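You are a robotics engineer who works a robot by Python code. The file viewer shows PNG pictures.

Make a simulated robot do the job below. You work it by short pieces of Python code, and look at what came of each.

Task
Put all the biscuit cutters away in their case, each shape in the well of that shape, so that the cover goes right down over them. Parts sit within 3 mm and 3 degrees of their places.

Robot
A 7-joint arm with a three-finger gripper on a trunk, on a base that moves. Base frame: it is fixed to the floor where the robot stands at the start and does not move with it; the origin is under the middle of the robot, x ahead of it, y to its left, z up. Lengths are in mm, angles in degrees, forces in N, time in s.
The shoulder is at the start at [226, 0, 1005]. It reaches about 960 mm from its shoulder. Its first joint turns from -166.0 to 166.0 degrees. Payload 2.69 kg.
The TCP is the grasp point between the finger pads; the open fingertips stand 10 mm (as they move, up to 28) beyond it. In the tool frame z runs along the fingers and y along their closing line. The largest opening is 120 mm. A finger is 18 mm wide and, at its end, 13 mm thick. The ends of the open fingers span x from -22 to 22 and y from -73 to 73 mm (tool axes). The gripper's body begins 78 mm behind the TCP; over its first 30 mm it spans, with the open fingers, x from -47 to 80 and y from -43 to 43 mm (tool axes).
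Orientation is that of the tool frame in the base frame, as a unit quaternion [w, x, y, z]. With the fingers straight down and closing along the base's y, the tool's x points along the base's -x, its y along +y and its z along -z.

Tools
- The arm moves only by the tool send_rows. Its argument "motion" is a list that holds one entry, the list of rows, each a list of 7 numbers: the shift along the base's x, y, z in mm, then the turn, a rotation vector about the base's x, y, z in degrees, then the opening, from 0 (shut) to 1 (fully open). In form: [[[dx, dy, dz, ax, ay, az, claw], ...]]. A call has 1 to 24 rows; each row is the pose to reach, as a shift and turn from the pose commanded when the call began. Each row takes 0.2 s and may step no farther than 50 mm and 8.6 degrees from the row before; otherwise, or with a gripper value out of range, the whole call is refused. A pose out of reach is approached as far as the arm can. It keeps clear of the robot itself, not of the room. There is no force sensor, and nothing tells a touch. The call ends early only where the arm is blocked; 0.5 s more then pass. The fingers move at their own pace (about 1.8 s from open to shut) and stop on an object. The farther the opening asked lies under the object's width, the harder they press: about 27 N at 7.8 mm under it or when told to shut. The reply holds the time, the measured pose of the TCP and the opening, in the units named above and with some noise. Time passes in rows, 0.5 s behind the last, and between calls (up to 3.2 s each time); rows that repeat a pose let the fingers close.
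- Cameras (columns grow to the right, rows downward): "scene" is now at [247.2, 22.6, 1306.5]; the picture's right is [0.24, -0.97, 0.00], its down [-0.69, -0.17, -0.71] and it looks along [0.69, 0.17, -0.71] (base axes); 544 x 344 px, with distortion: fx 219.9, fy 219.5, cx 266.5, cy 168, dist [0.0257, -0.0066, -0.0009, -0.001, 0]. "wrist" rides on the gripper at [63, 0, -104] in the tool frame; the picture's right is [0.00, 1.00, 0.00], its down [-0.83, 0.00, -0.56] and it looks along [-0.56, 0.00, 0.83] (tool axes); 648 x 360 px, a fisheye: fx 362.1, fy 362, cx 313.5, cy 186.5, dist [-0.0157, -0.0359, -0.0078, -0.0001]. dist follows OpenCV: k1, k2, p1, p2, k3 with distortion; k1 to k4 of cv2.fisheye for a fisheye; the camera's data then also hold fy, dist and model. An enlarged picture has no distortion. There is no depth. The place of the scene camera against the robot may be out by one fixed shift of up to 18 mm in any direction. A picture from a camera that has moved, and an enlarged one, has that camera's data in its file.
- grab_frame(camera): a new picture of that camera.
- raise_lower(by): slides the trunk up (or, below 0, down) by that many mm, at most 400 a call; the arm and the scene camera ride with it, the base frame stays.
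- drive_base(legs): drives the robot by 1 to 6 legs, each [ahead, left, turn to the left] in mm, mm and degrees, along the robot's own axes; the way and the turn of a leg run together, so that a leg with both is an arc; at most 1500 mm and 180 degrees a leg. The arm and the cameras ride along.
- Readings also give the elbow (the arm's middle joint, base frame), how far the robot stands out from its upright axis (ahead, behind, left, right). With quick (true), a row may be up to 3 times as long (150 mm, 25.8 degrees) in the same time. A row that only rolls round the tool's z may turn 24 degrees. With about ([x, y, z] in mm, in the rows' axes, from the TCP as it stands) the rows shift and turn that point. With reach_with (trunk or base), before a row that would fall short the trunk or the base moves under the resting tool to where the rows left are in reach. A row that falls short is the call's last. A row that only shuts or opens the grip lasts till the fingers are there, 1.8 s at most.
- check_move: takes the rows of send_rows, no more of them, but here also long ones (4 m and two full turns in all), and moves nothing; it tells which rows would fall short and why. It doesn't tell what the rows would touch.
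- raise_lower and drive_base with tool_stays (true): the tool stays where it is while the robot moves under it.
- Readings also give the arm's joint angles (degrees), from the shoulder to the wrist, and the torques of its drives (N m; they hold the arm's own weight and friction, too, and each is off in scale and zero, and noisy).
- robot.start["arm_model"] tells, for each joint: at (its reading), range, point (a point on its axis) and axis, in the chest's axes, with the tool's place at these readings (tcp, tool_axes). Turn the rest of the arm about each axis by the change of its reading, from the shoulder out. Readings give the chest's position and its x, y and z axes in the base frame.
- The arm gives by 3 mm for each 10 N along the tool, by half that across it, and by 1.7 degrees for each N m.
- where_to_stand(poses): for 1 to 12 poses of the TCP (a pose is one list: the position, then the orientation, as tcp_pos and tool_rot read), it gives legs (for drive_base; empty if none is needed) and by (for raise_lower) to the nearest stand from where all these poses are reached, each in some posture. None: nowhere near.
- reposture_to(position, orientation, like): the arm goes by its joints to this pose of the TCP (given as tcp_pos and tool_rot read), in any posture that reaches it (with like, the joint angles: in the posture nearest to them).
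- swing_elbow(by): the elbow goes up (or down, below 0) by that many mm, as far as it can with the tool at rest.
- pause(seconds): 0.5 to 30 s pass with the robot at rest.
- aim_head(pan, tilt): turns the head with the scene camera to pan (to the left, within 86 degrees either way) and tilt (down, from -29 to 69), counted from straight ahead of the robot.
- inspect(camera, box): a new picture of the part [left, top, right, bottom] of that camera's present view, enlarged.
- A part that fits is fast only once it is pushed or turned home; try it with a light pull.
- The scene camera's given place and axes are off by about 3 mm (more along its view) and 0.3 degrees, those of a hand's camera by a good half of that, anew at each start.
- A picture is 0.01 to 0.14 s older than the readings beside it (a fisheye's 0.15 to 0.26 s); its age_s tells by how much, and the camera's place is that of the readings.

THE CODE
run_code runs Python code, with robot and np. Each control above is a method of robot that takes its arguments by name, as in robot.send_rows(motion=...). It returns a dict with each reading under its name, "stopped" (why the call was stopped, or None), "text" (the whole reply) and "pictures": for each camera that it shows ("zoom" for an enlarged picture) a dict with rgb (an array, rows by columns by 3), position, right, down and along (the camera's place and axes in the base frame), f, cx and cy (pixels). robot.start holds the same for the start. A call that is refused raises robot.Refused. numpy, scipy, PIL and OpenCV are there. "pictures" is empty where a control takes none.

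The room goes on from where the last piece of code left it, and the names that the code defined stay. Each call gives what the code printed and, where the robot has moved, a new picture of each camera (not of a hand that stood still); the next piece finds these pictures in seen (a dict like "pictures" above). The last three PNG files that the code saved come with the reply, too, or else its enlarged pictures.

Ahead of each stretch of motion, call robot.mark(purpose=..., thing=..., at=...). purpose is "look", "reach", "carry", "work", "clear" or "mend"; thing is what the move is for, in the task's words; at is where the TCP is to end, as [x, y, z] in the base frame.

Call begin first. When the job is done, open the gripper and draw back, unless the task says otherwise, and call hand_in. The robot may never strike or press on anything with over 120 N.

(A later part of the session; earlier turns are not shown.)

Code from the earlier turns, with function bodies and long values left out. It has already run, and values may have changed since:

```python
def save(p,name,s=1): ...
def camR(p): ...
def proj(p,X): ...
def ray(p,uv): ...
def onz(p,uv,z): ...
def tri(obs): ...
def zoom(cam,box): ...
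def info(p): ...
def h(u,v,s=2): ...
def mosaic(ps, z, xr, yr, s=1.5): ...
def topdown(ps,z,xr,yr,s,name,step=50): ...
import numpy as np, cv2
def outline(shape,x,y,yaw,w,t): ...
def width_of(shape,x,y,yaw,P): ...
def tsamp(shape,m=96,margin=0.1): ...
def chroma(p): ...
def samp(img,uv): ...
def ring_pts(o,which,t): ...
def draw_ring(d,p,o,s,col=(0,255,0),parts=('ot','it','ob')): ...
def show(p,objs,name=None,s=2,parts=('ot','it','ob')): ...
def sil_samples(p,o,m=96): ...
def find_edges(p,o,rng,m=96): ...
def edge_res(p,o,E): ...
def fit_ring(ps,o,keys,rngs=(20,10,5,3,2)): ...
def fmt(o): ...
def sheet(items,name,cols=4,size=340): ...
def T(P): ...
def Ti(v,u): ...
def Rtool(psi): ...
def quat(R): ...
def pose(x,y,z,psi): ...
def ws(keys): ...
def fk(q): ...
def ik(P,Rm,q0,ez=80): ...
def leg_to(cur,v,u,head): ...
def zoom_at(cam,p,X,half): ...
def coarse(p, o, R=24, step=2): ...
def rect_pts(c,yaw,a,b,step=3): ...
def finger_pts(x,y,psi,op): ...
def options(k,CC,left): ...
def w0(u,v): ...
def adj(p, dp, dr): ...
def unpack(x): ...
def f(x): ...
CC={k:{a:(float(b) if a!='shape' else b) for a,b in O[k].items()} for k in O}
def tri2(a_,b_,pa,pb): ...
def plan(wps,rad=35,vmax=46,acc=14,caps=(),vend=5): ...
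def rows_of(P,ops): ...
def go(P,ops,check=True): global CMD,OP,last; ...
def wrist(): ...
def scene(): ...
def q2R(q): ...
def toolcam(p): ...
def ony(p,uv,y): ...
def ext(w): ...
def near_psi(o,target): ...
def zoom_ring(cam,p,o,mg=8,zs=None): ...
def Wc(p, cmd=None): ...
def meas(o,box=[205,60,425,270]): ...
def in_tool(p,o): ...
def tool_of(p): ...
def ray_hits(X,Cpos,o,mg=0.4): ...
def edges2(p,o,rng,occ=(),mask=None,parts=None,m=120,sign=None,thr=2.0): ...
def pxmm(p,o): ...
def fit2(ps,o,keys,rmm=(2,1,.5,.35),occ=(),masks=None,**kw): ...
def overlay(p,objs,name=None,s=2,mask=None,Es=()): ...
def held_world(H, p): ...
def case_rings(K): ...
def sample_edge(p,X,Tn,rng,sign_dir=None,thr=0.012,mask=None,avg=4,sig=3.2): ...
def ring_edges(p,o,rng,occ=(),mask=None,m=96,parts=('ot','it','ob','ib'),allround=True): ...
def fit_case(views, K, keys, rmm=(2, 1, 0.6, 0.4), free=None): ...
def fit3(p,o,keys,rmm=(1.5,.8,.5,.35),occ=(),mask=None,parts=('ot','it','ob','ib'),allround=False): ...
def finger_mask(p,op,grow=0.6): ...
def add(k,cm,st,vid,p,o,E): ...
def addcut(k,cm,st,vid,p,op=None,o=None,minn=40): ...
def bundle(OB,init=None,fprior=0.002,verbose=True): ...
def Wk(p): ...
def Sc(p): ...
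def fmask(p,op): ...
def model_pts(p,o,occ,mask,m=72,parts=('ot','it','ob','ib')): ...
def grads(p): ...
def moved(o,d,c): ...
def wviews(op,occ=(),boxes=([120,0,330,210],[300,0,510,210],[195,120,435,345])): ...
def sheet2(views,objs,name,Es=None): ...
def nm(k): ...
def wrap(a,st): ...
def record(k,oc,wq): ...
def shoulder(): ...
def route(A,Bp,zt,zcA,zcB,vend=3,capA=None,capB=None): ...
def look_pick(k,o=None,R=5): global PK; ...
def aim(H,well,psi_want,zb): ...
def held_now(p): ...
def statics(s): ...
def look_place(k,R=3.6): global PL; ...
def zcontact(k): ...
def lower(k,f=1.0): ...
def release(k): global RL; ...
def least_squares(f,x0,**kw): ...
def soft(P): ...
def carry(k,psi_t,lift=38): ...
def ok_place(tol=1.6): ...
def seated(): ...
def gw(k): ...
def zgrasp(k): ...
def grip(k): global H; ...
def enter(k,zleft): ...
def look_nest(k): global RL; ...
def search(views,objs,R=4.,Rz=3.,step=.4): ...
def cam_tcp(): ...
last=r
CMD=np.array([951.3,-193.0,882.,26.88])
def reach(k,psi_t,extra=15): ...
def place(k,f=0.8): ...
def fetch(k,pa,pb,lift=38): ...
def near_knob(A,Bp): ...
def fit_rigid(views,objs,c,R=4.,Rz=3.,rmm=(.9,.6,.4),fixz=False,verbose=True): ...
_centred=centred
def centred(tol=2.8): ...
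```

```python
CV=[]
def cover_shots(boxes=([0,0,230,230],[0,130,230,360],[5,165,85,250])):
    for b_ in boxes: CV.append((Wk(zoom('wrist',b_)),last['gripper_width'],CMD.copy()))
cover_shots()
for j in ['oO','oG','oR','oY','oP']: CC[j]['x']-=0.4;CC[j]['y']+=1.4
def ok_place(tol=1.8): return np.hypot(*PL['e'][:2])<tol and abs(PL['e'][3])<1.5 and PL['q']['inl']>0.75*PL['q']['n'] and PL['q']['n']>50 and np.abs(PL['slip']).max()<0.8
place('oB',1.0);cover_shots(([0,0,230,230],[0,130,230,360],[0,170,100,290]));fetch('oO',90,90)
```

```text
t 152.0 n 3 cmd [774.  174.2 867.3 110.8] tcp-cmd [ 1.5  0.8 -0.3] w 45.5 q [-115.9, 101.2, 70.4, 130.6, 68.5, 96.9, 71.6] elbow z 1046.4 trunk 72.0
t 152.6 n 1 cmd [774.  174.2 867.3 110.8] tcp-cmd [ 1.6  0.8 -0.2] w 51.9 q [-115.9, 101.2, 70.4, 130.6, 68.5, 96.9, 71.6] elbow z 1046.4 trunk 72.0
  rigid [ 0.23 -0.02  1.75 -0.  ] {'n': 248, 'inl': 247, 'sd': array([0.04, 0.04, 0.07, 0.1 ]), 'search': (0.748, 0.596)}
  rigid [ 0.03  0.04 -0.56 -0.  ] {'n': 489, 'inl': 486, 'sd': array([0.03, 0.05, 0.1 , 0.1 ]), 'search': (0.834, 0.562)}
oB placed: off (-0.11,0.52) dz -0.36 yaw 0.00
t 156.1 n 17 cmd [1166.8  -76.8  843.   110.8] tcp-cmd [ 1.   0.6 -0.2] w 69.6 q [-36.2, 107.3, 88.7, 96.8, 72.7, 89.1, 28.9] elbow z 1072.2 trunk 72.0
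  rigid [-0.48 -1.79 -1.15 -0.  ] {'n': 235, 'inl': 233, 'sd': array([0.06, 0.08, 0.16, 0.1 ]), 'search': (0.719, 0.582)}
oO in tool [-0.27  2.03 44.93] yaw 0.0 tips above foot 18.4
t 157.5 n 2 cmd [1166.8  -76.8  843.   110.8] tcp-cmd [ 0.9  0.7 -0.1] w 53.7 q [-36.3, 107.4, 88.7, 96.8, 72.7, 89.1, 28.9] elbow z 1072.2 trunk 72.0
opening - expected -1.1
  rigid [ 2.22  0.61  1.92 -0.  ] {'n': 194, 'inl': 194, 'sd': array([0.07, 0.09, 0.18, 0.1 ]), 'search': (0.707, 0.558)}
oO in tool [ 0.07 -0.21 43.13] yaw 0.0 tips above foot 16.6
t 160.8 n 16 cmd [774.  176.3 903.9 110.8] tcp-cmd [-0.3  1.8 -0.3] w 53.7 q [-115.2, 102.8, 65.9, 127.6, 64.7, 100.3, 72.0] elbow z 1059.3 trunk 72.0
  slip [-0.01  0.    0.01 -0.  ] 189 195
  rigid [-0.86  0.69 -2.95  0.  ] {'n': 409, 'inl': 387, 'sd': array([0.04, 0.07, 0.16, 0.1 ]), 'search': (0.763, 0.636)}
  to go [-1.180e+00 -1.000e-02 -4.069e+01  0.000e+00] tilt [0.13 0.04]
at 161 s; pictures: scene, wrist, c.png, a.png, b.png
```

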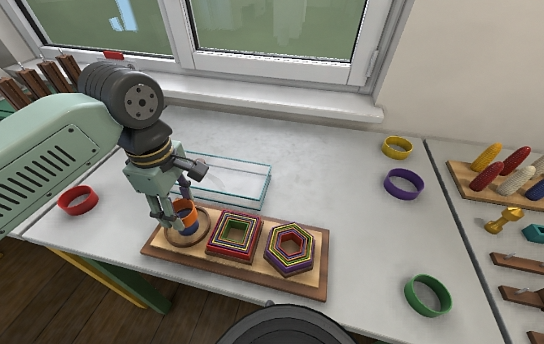

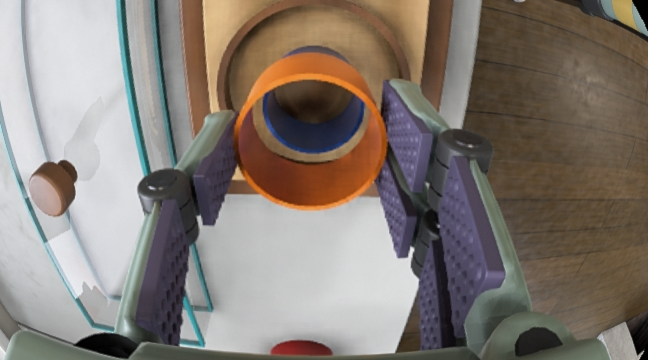

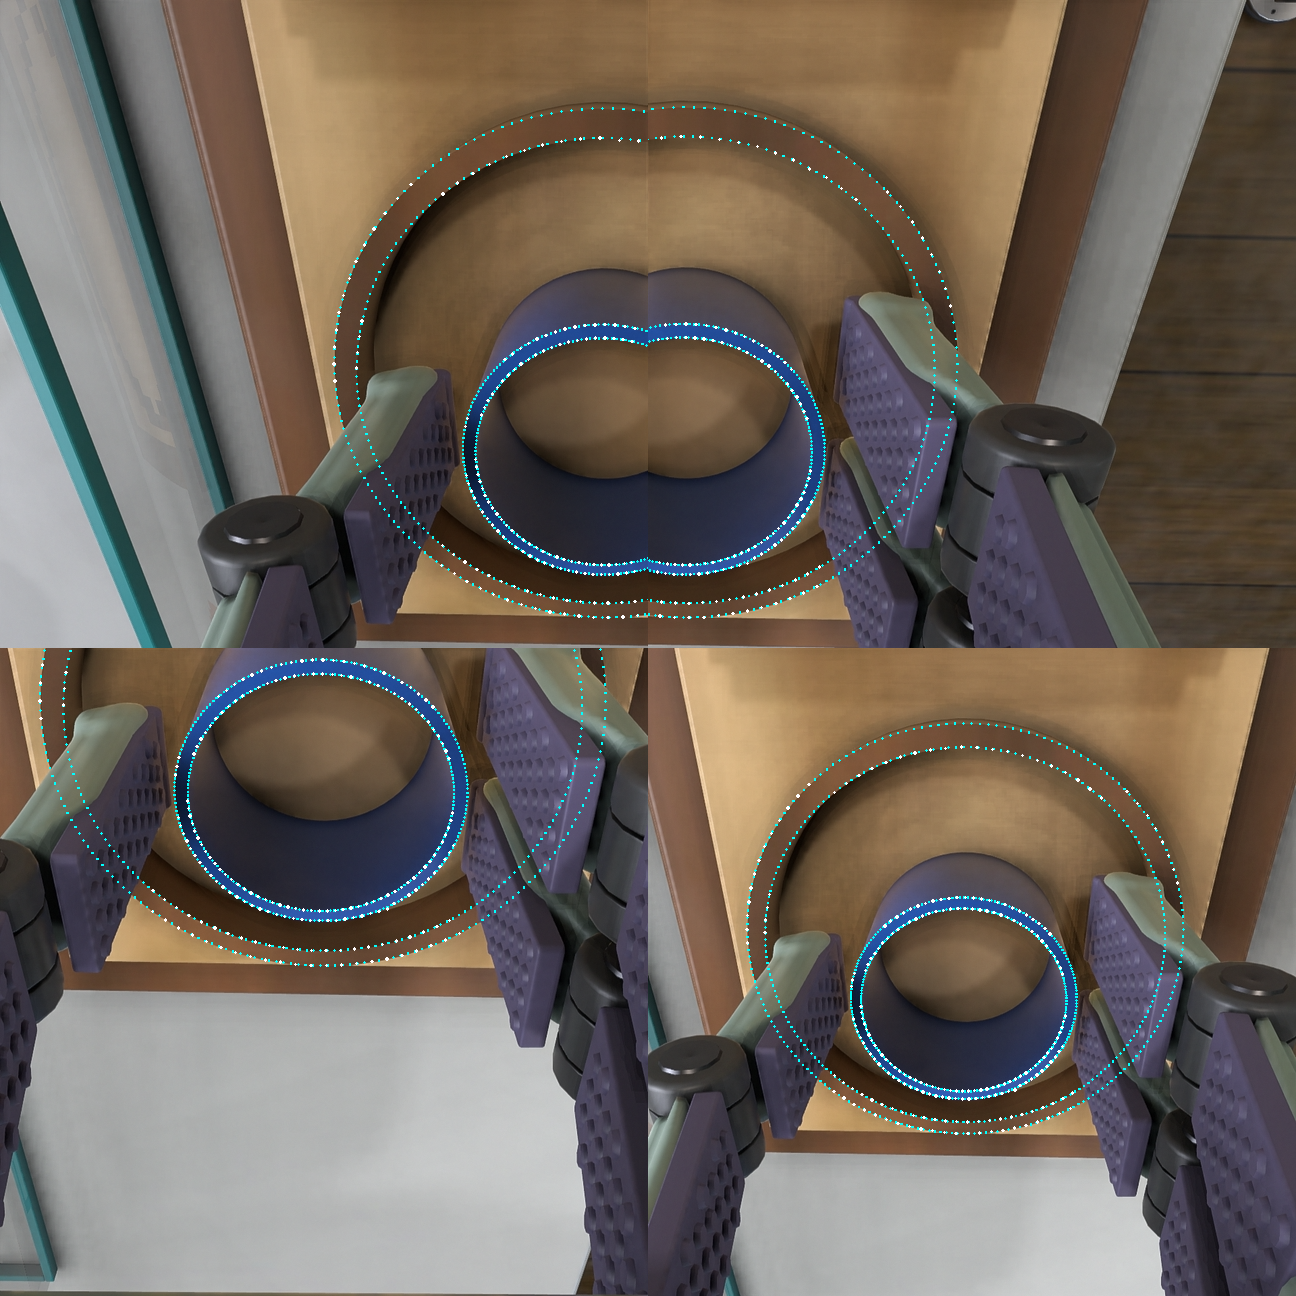

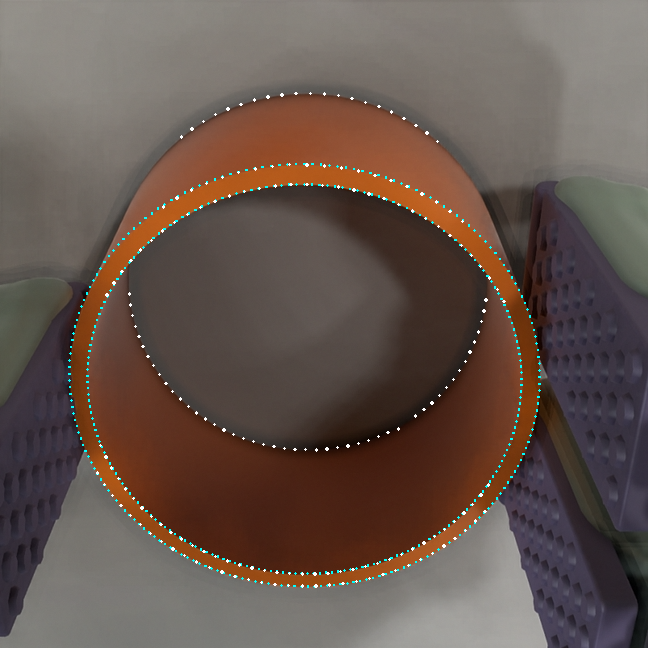

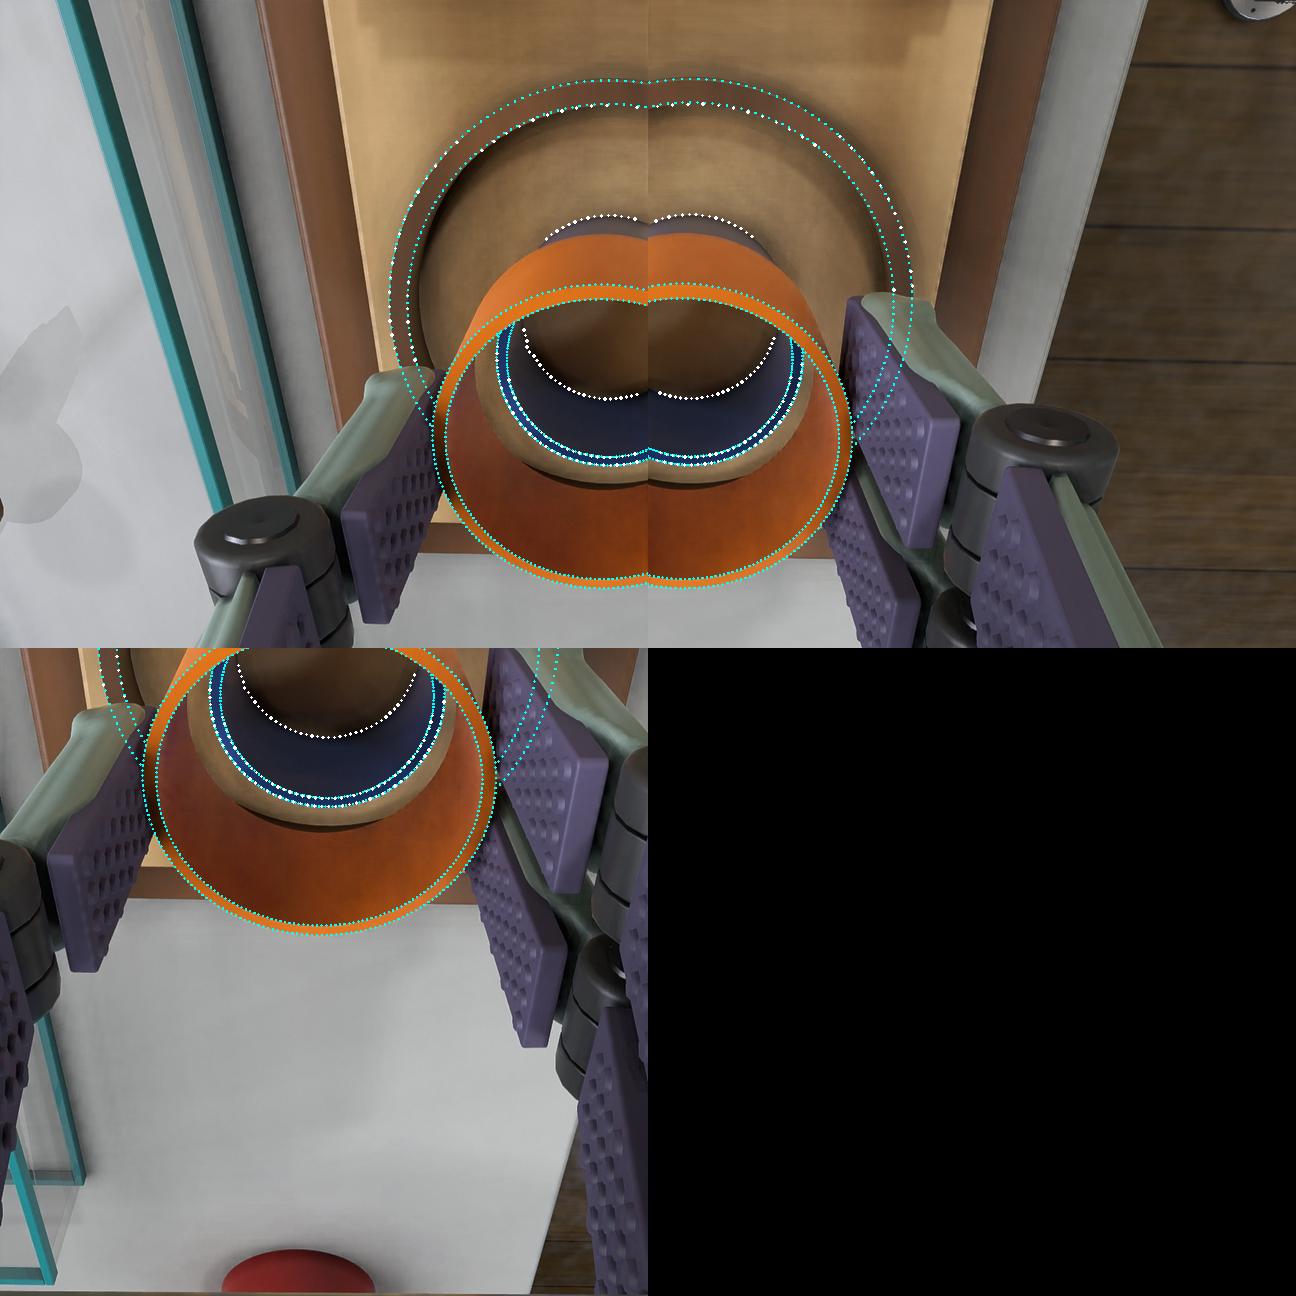

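```python
cover_shots(([0,0,230,230],[0,130,230,360],[15,148,95,228]))
_aim=aim
def aim(H,well,psi_want,zb): return _aim(H,well,psi_want,zb)+[-0.9,0,0,0]
place('oO',1.0);fetch('oG',90,90)
```

```text
t 162.4 n 6 cmd [772.8 176.3 866.3 110.8] tcp-cmd [-0.5  0.8  0.1] w 53.7 q [-115.7, 100.0, 70.4, 130.6, 69.5, 97.7, 71.4] elbow z 1040.7 trunk 72.0
t 163.0 n 1 cmd [772.8 176.3 866.3 110.8] tcp-cmd [-0.6  0.7  0.1] w 59.9 q [-115.7, 99.9, 70.4, 130.7, 69.5, 97.8, 71.7] elbow z 1040.7 trunk 72.0
  rigid [-0.87  0.74  1.51 -0.  ] {'n': 920, 'inl': 849, 'sd': array([0.03, 0.04, 0.07, 0.1 ]), 'search': (0.756, 0.653)}
  rigid [ 0.08 -0.18 -0.03  0.  ] {'n': 434, 'inl': 433, 'sd': array([0.03, 0.05, 0.08, 0.1 ]), 'search': (0.83, 0.632)}
oO placed: off (-0.24,0.03) dz 0.17 yaw 0.00
t 166.7 n 18 cmd [ 927.1 -289.1  842.   110.8] tcp-cmd [1.3 1.5 0.1] w 78.0 q [-23.0, 106.6, 74.5, 136.4, 67.7, 88.2, -25.5] elbow z 1077.9 trunk 72.0
  rigid [-1.42  0.54 -1.06  0.  ] {'n': 236, 'inl': 232, 'sd': array([0.05, 0.07, 0.12, 0.1 ]), 'search': (0.725, 0.516)}
oG in tool [-0.16  0.85 44.21] yaw 0.0 tips above foot 18.8
t 168.4 n 2 cmd [ 927.1 -289.1  842.   110.8] tcp-cmd [1.4 1.5 0.3] w 62.5 q [-23.1, 106.6, 74.5, 136.4, 67.7, 88.2, -25.5] elbow z 1074.5 trunk 72.0
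opening - expected -0.7
  rigid [ 0.93  0.14  2.45 -0.  ] {'n': 192, 'inl': 187, 'sd': array([0.07, 0.07, 0.13, 0.1 ]), 'search': (0.693, 0.526)}
oG in tool [-3.000e-02 -5.000e-02  4.203e+01] yaw 0.0 tips above foot 16.7
t 171.9 n 17 cmd [773.3 176.3 902.8 110.8] tcp-cmd [0.5 1.3 0.3] w 62.5 q [-116.4, 104.9, 66.7, 127.8, 63.7, 98.2, 73.3] elbow z 1070.9 trunk 72.0
  slip [-0.01  0.05 -0.12 -0.  ] 192 192
  rigid [ 0.07  1.11 -1.   -0.  ] {'n': 680, 'inl': 653, 'sd': array([0.04, 0.07, 0.13, 0.1 ]), 'search': (0.782, 0.687)}
  to go [  0.43  -0.38 -39.61   0.  ] tilt [-0.13 -0.03]
at 172 s; pictures: scene, wrist, c.png, a.png, b.png
```

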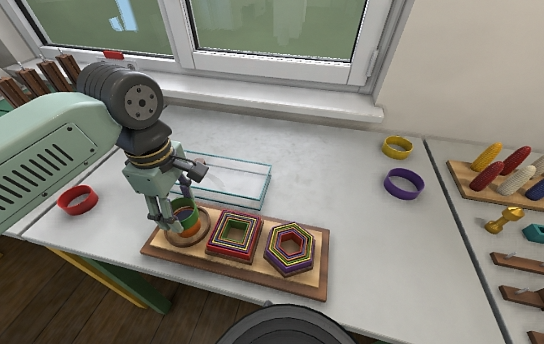

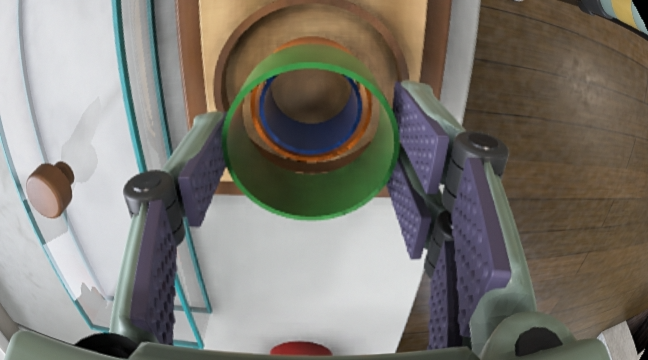

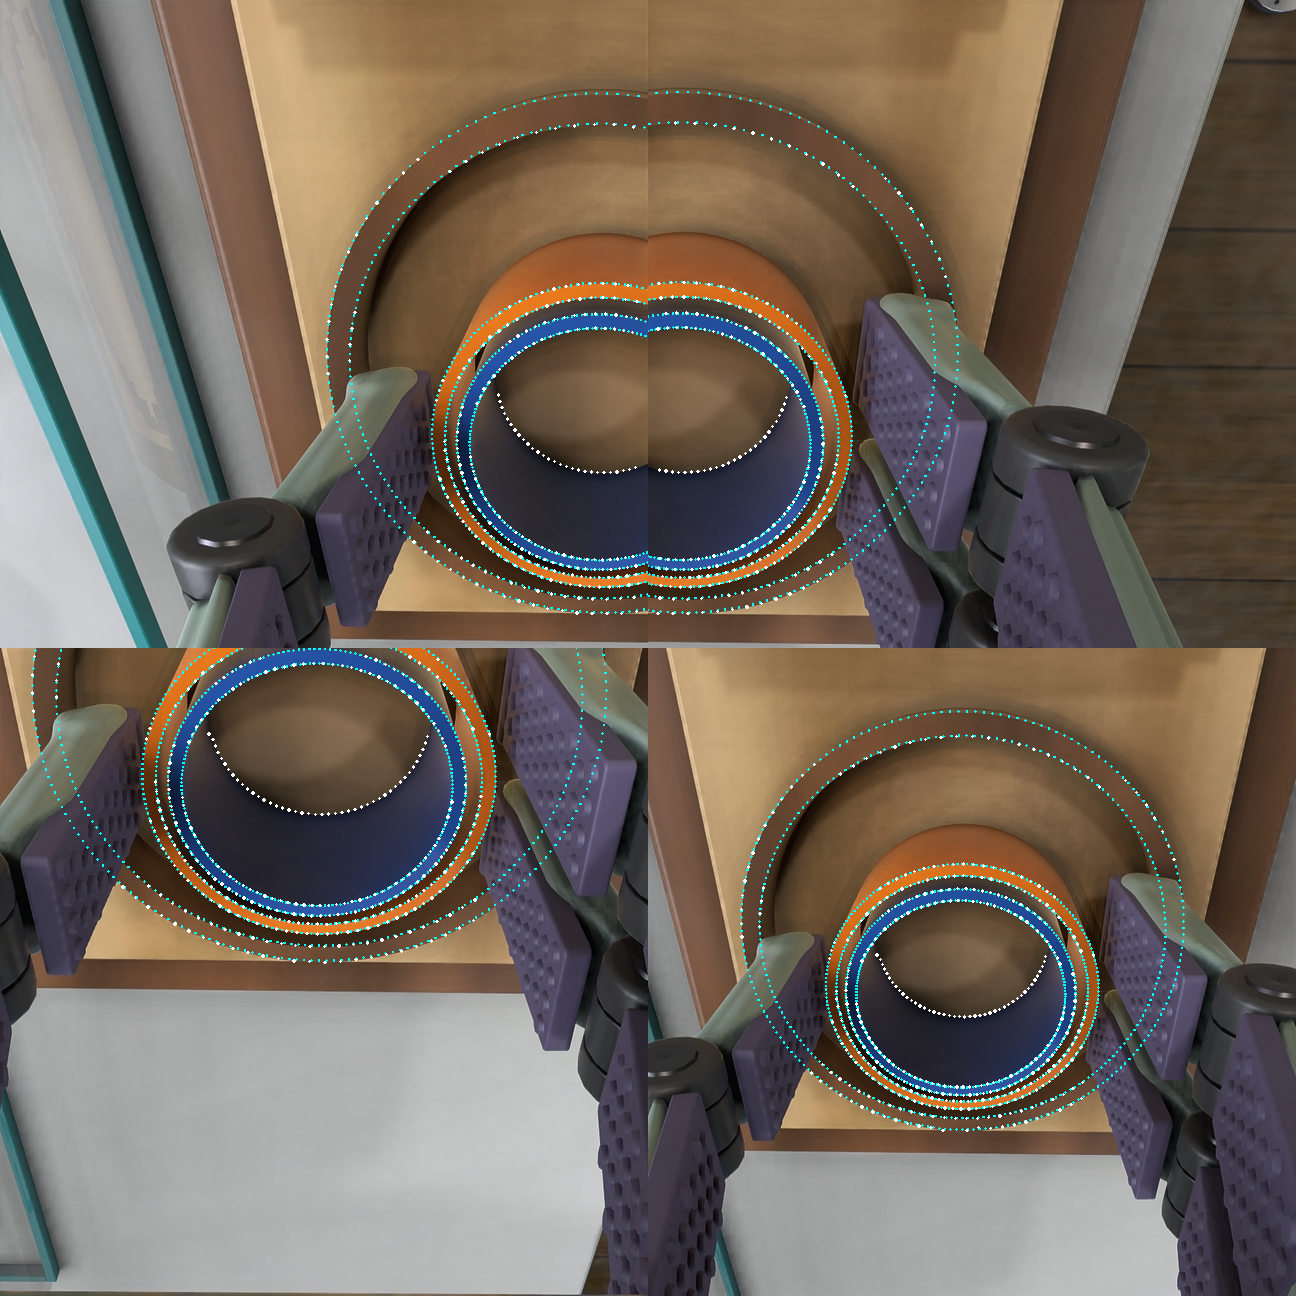

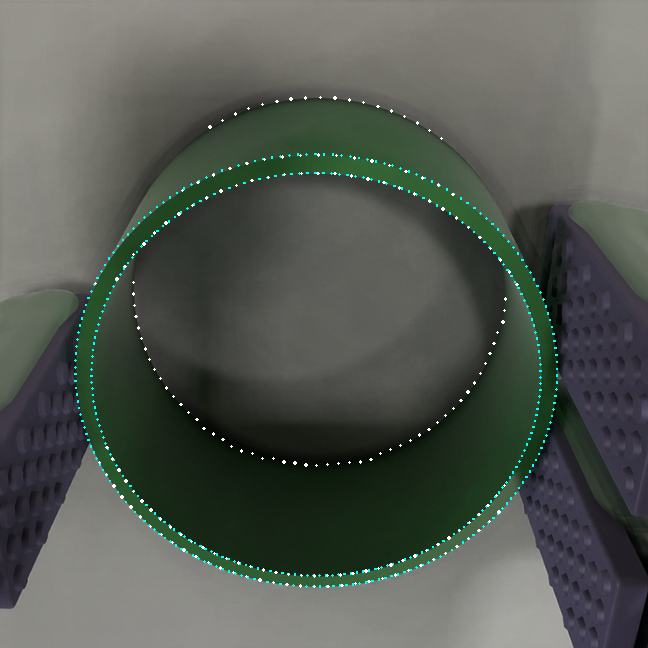

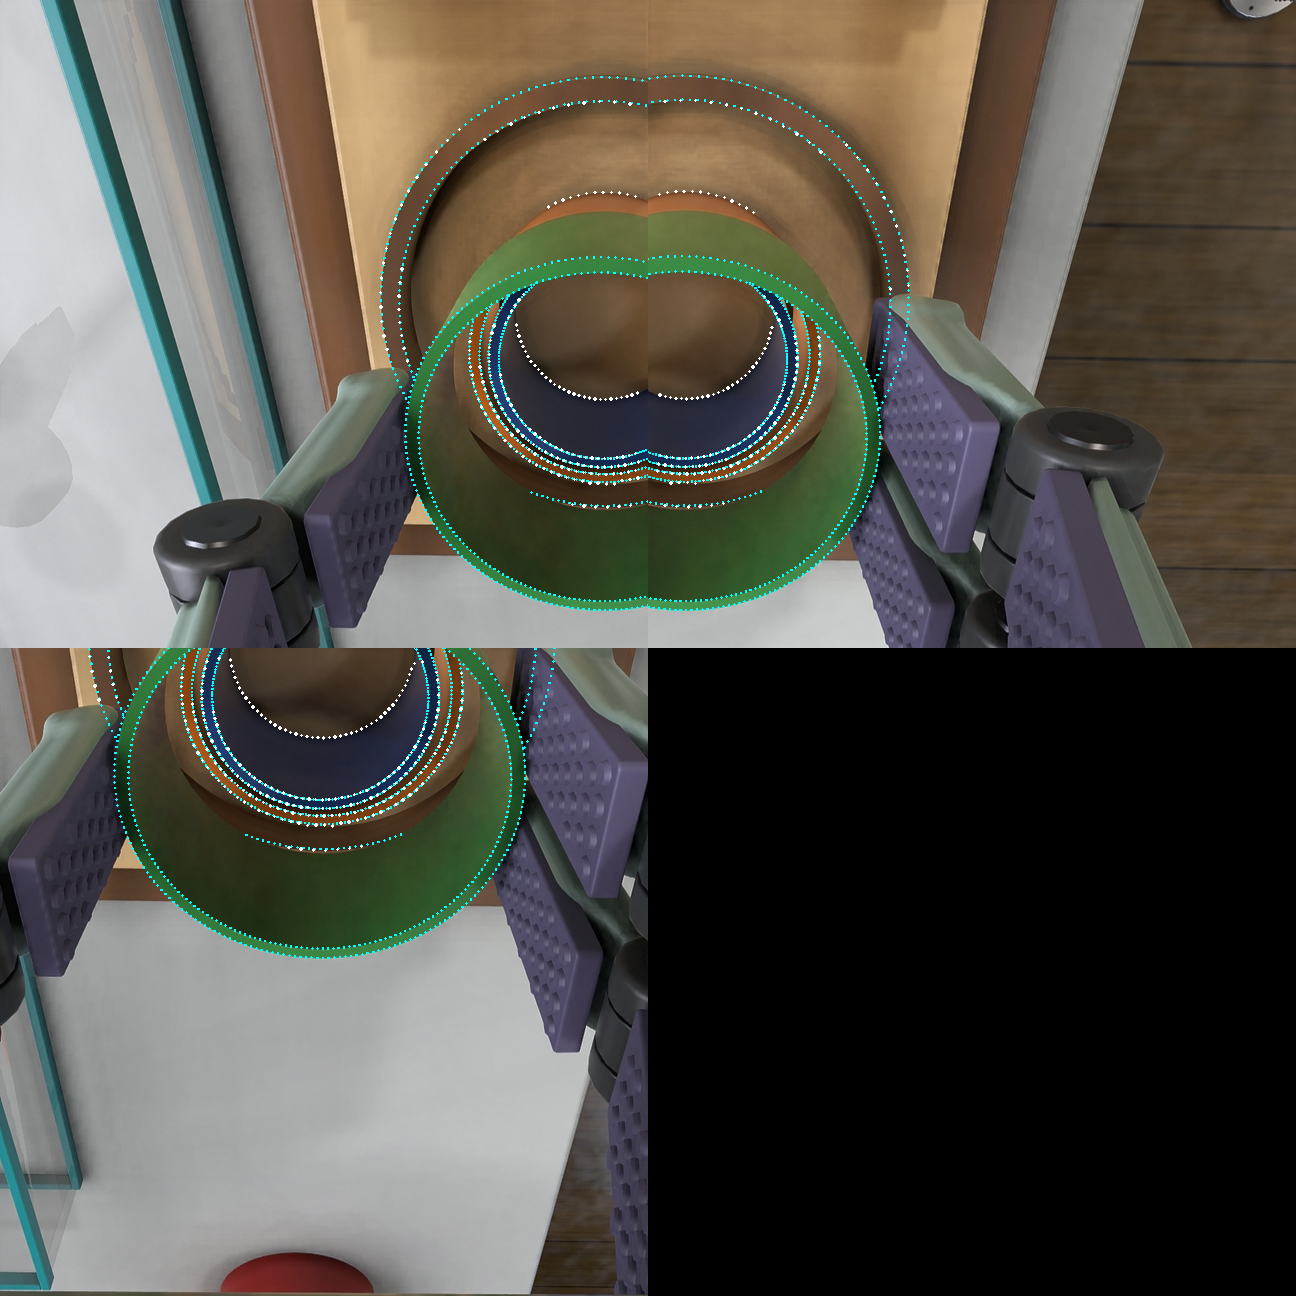

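```python
CC['oR']['x']+=0.2;CC['oR']['y']-=1.6
place('oG',0.9);fetch('oR',90,90)
```

```text
t 173.4 n 6 cmd [773.7 175.9 865.2 110.8] tcp-cmd [ 1.7  1.  -0.2] w 62.5 q [-116.4, 102.3, 71.4, 130.6, 68.4, 95.5, 72.4] elbow z 1056.8 trunk 72.0
t 174.0 n 1 cmd [773.7 175.9 865.2 110.8] tcp-cmd [ 1.7  0.9 -0.3] w 68.2 q [-116.4, 102.3, 71.3, 130.7, 68.4, 95.5, 72.3] elbow z 1052.2 trunk 72.0
  rigid [ 0.66  0.67  0.27 -0.  ] {'n': 1377, 'inl': 1278, 'sd': array([0.02, 0.03, 0.05, 0.1 ]), 'search': (0.793, 0.648)}
  rigid [-0.02  0.05  0.05  0.  ] {'n': 403, 'inl': 402, 'sd': array([0.04, 0.06, 0.08, 0.1 ]), 'search': (0.84, 0.636)}
oG placed: off (0.59,-0.48) dz 0.25 yaw 0.00
t 177.1 n 14 cmd [674.3 467.6 840.6 110.8] tcp-cmd [1.4 1.1 0.3] w 86.1 q [-104.7, 99.5, 85.2, 73.7, 81.9, 97.1, 119.8] elbow z 1025.3 trunk 72.0
  rigid [0.99 1.09 0.88 0.  ] {'n': 231, 'inl': 230, 'sd': array([0.05, 0.07, 0.12, 0.1 ]), 'search': (0.795, 0.596)}
oR in tool [ 0.66  0.7  41.27] yaw 0.0 tips above foot 17.4
t 178.8 n 2 cmd [674.3 467.6 840.6 110.8] tcp-cmd [1.5 1.2 0.4] w 70.9 q [-104.7, 99.5, 85.2, 73.7, 81.9, 97.1, 119.8] elbow z 1025.3 trunk 72.0
opening - expected -0.6
  rigid [0.85 0.08 0.69 0.  ] {'n': 187, 'inl': 187, 'sd': array([0.06, 0.07, 0.14, 0.1 ]), 'search': (0.819, 0.627)}
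oR in tool [ 8.700e-01 -4.000e-02  4.067e+01] yaw 0.0 tips above foot 16.8
t 181.5 n 13 cmd [773.  177.1 901.5 110.8] tcp-cmd [0.9 1.1 0.6] w 70.9 q [-118.0, 108.5, 68.4, 127.8, 62.1, 94.5, 75.2] elbow z 1091.7 trunk 72.0
  slip [ 0.01  0.    0.03 -0.  ] 185 187
  rigid [ 1.32  1.12 -1.51  0.  ] {'n': 1049, 'inl': 980, 'sd': array([0.03, 0.05, 0.1 , 0.1 ]), 'search': (0.786, 0.705)}
  to go [  1.28  -0.23 -40.05   0.  ] tilt [0.02 0.03]
at 182 s; pictures: scene, wrist, c.png, a.png, b.png
```

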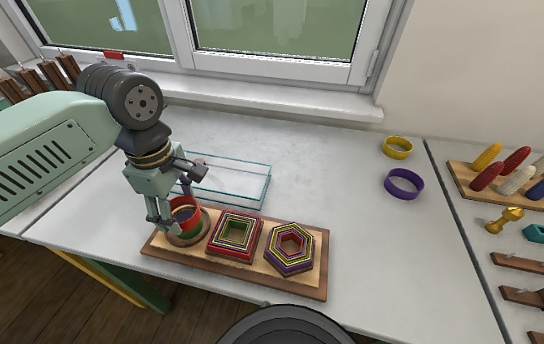

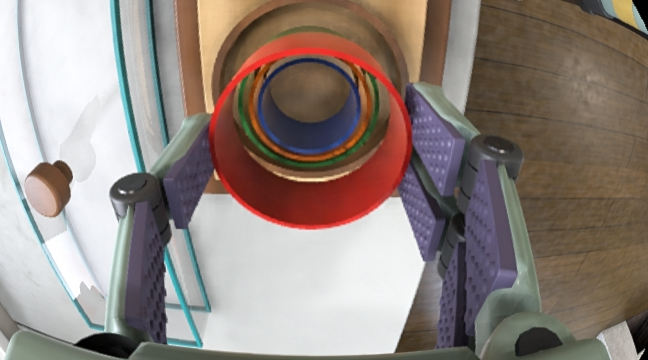

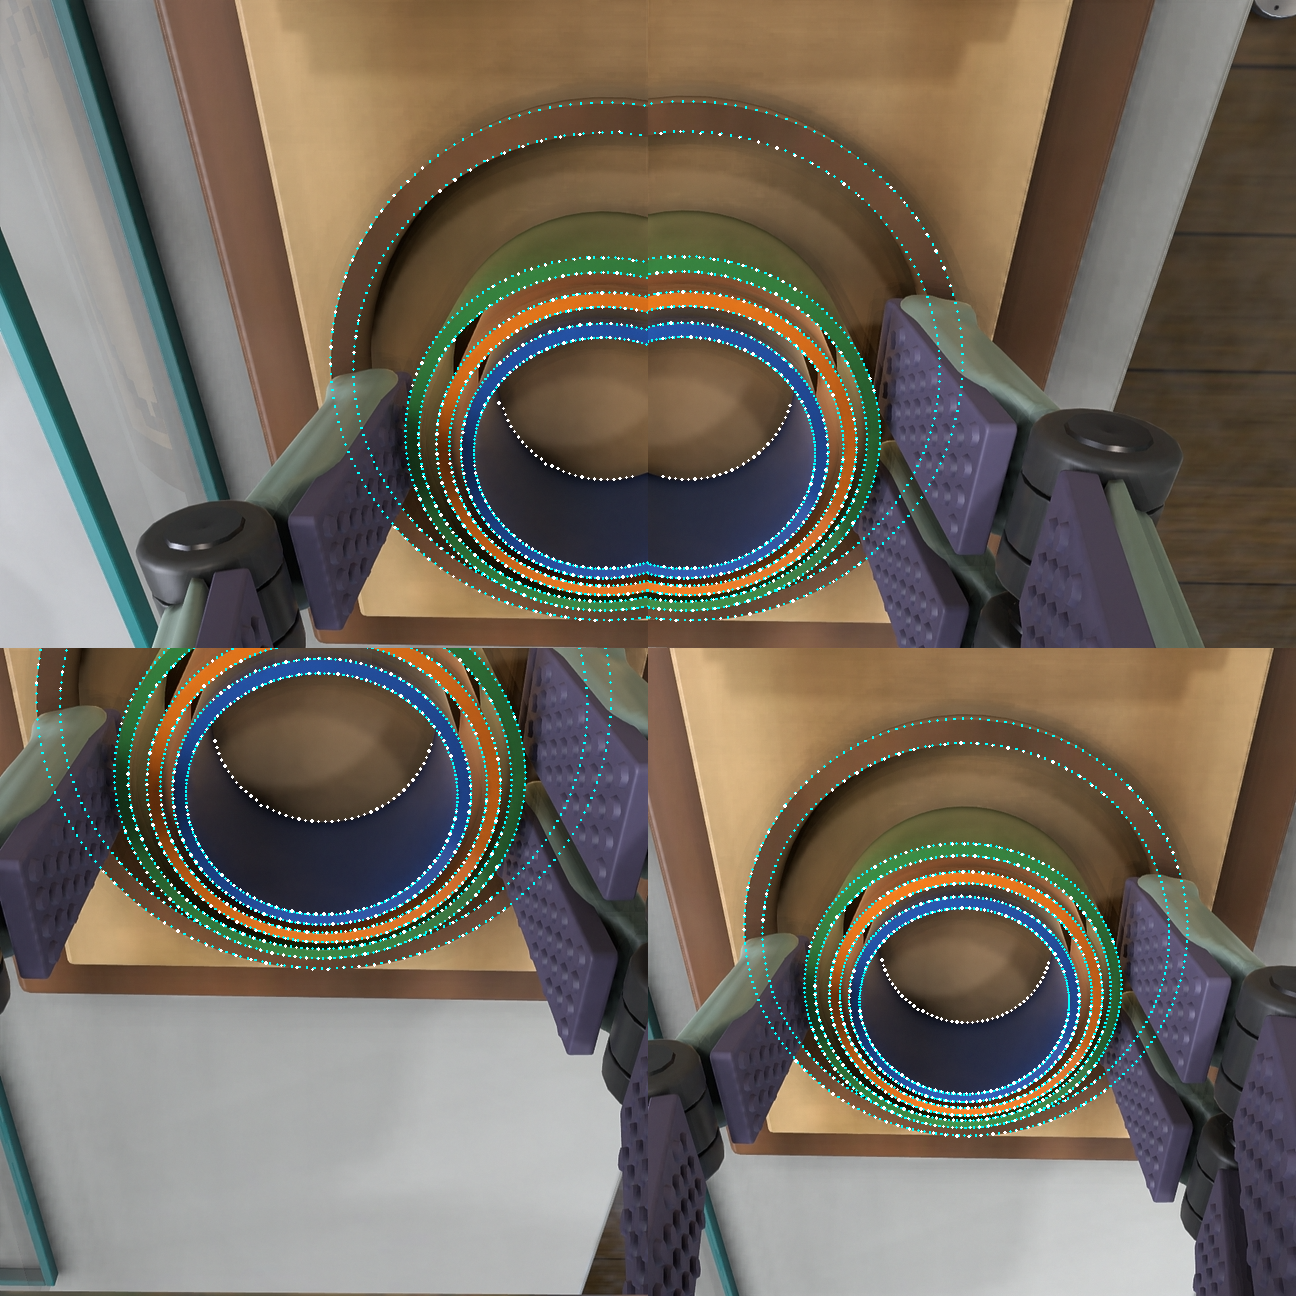

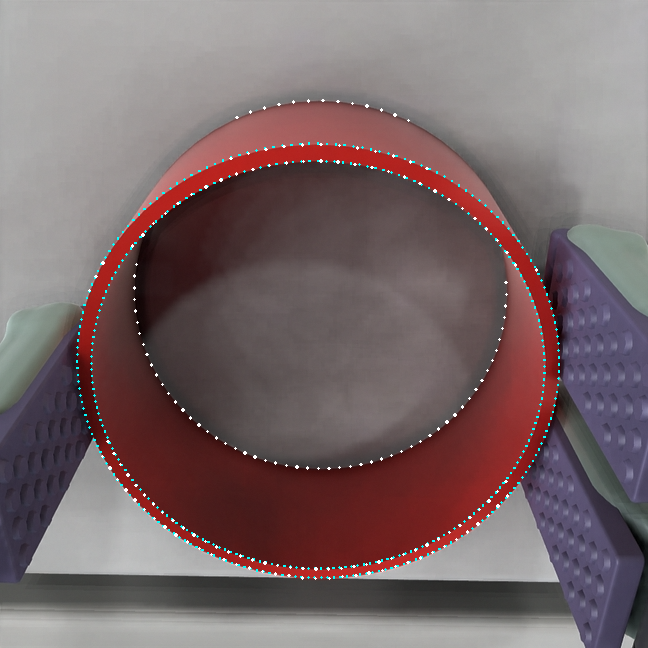

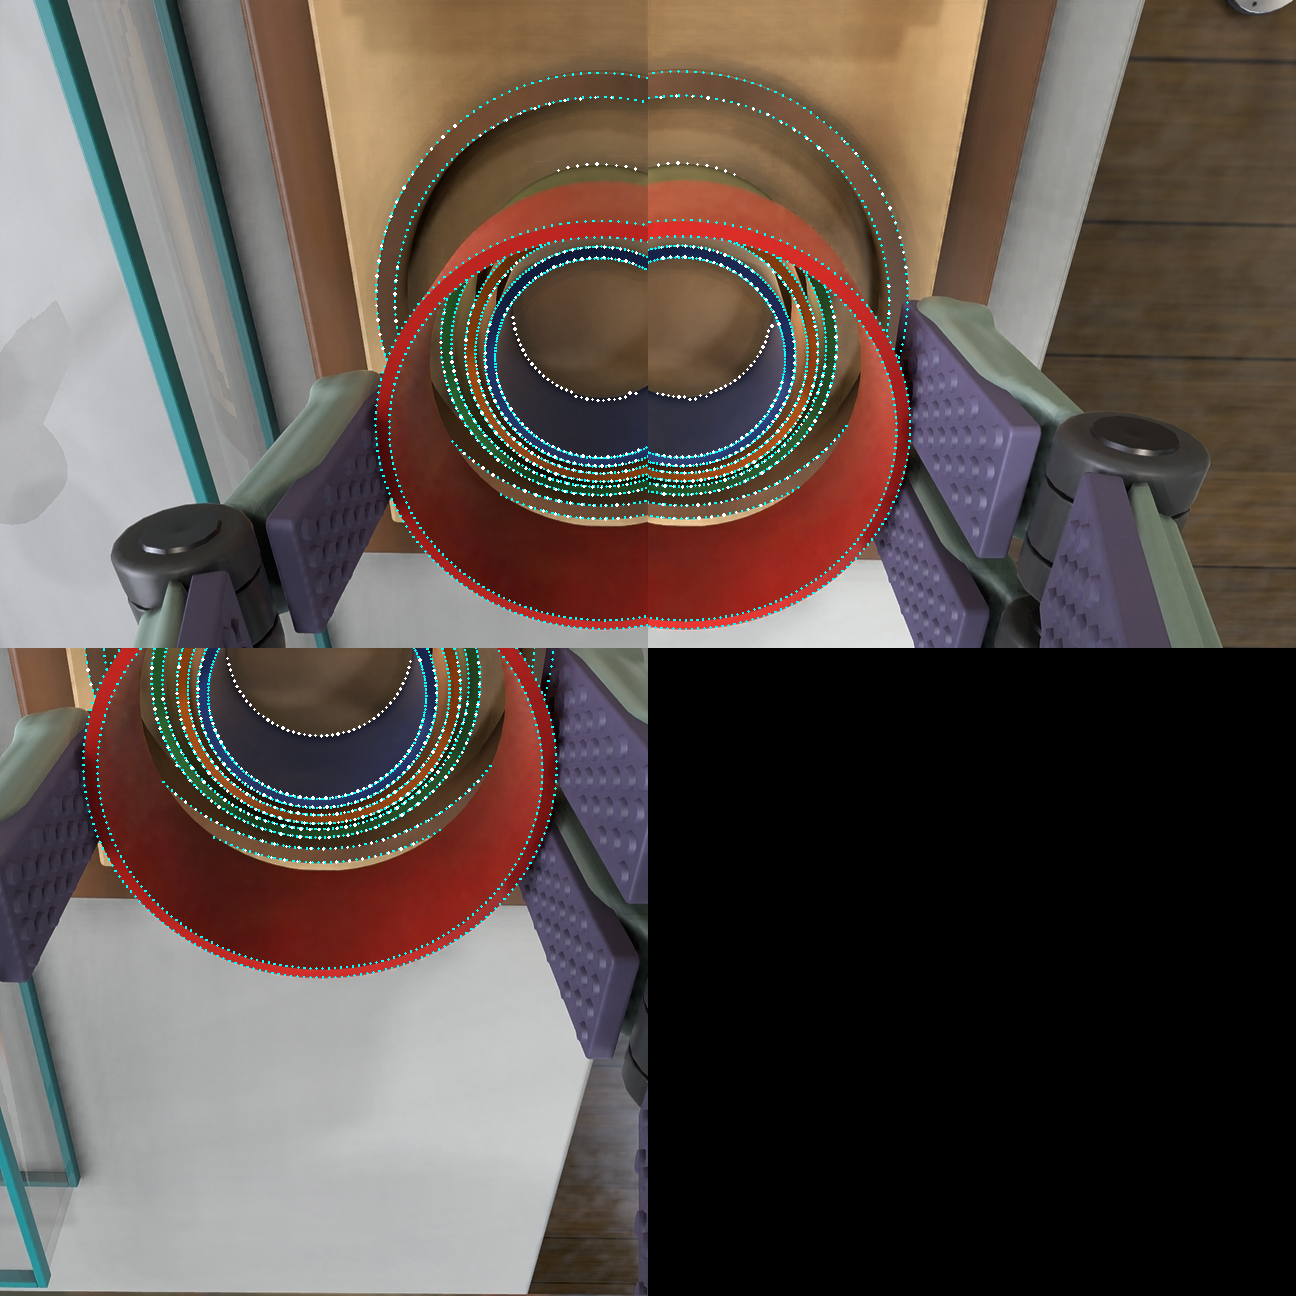

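```python
cam4=scene()
for j in ['oY','oP']:
    p=Sc(zoom_at('scene',Sc(cam4),[CC[j]['x'],CC[j]['y'],816],(48,31)))
    d,cur=fit_rigid([(p,None,[])],[CC[j]],[CC[j]['x'],CC[j]['y']],R=6,fixz=True,verbose=False);print(j,d.round(2),fit_rigid.q['inl'],fit_rigid.q['n'])
place('oR',0.85);reach('oY',90,extra=17)
if centred(3.2):
    grip('oY');carry('oY',90)
```

```text
oY [ 1.97 -2.38  0.   -0.  ] 187 245
oP [ 1.11 -2.18  0.   -0.  ] 194 254
t 183.1 n 6 cmd [774.1 176.9 863.9 110.8] tcp-cmd [0.7 0.9 0.4] w 70.9 q [-117.6, 106.2, 73.2, 130.6, 66.9, 91.4, 73.9] elbow z 1072.7 trunk 72.0
t 183.6 n 1 cmd [774.1 176.9 863.9 110.8] tcp-cmd [0.7 0.8 0.4] w 76.9 q [-117.6, 106.2, 73.2, 130.6, 66.9, 91.4, 73.9] elbow z 1072.7 trunk 72.0
  rigid [-0.37  0.55  0.44  0.  ] {'n': 1753, 'inl': 1656, 'sd': array([0.02, 0.02, 0.05, 0.1 ]), 'search': (0.818, 0.664)}
  rigid [ 0.06  0.    0.11 -0.  ] {'n': 383, 'inl': 377, 'sd': array([0.04, 0.05, 0.07, 0.1 ]), 'search': (0.834, 0.647)}
oR placed: off (1.42,-0.30) dz 0.31 yaw 0.00
t 188.0 n 21 cmd [1345.2 -151.5  839.   110.8] tcp-cmd [0.8 0.9 0.2] w 96.8 q [1.9, 102.1, 96.9, 39.5, 77.2, 94.8, 48.5] elbow z 1036.7 trunk 72.0
  rigid [ 0.43  0.78 -0.64 -0.  ] {'n': 228, 'inl': 228, 'sd': array([0.05, 0.06, 0.1 , 0.1 ]), 'search': (0.762, 0.612)}
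oY in tool [-0.45  0.55 40.38] yaw 0.0 tips above foot 18.4
t 189.7 n 2 cmd [1345.2 -151.5  839.   110.8] tcp-cmd [0.8 0.6 0.3] w 79.6 q [1.9, 102.1, 96.9, 39.4, 77.2, 94.8, 48.5] elbow z 1036.7 trunk 72.0
opening - expected -0.2
  rigid [ 0.82 -0.06  1.11 -0.  ] {'n': 184, 'inl': 183, 'sd': array([0.06, 0.06, 0.12, 0.1 ]), 'search': (0.765, 0.608)}
oY in tool [-0.42 -0.28 39.26] yaw 0.0 tips above foot 17.3
t 194.0 n 20 cmd [773.2 175.8 900.1 110.8] tcp-cmd [1.1 1.8 1.4] w 79.6 q [-115.6, 103.2, 66.1, 127.9, 64.6, 99.8, 72.4] elbow z 1059.2 trunk 72.0
  slip [-0.03 -0.01 -0.14 -0.  ] 183 184
  rigid [2.01 0.46 1.48 5.91] {'n': 1339, 'inl': 1254, 'sd': array([0.05, 0.16, 0.4 , 1.5 ]), 'search': (0.805, 0.698)}
  to go [  1.34  -0.72 -37.3    0.  ] tilt [0.05 0.02]
at 194 s; pictures: scene, wrist, c.png, a.png, b.png
```

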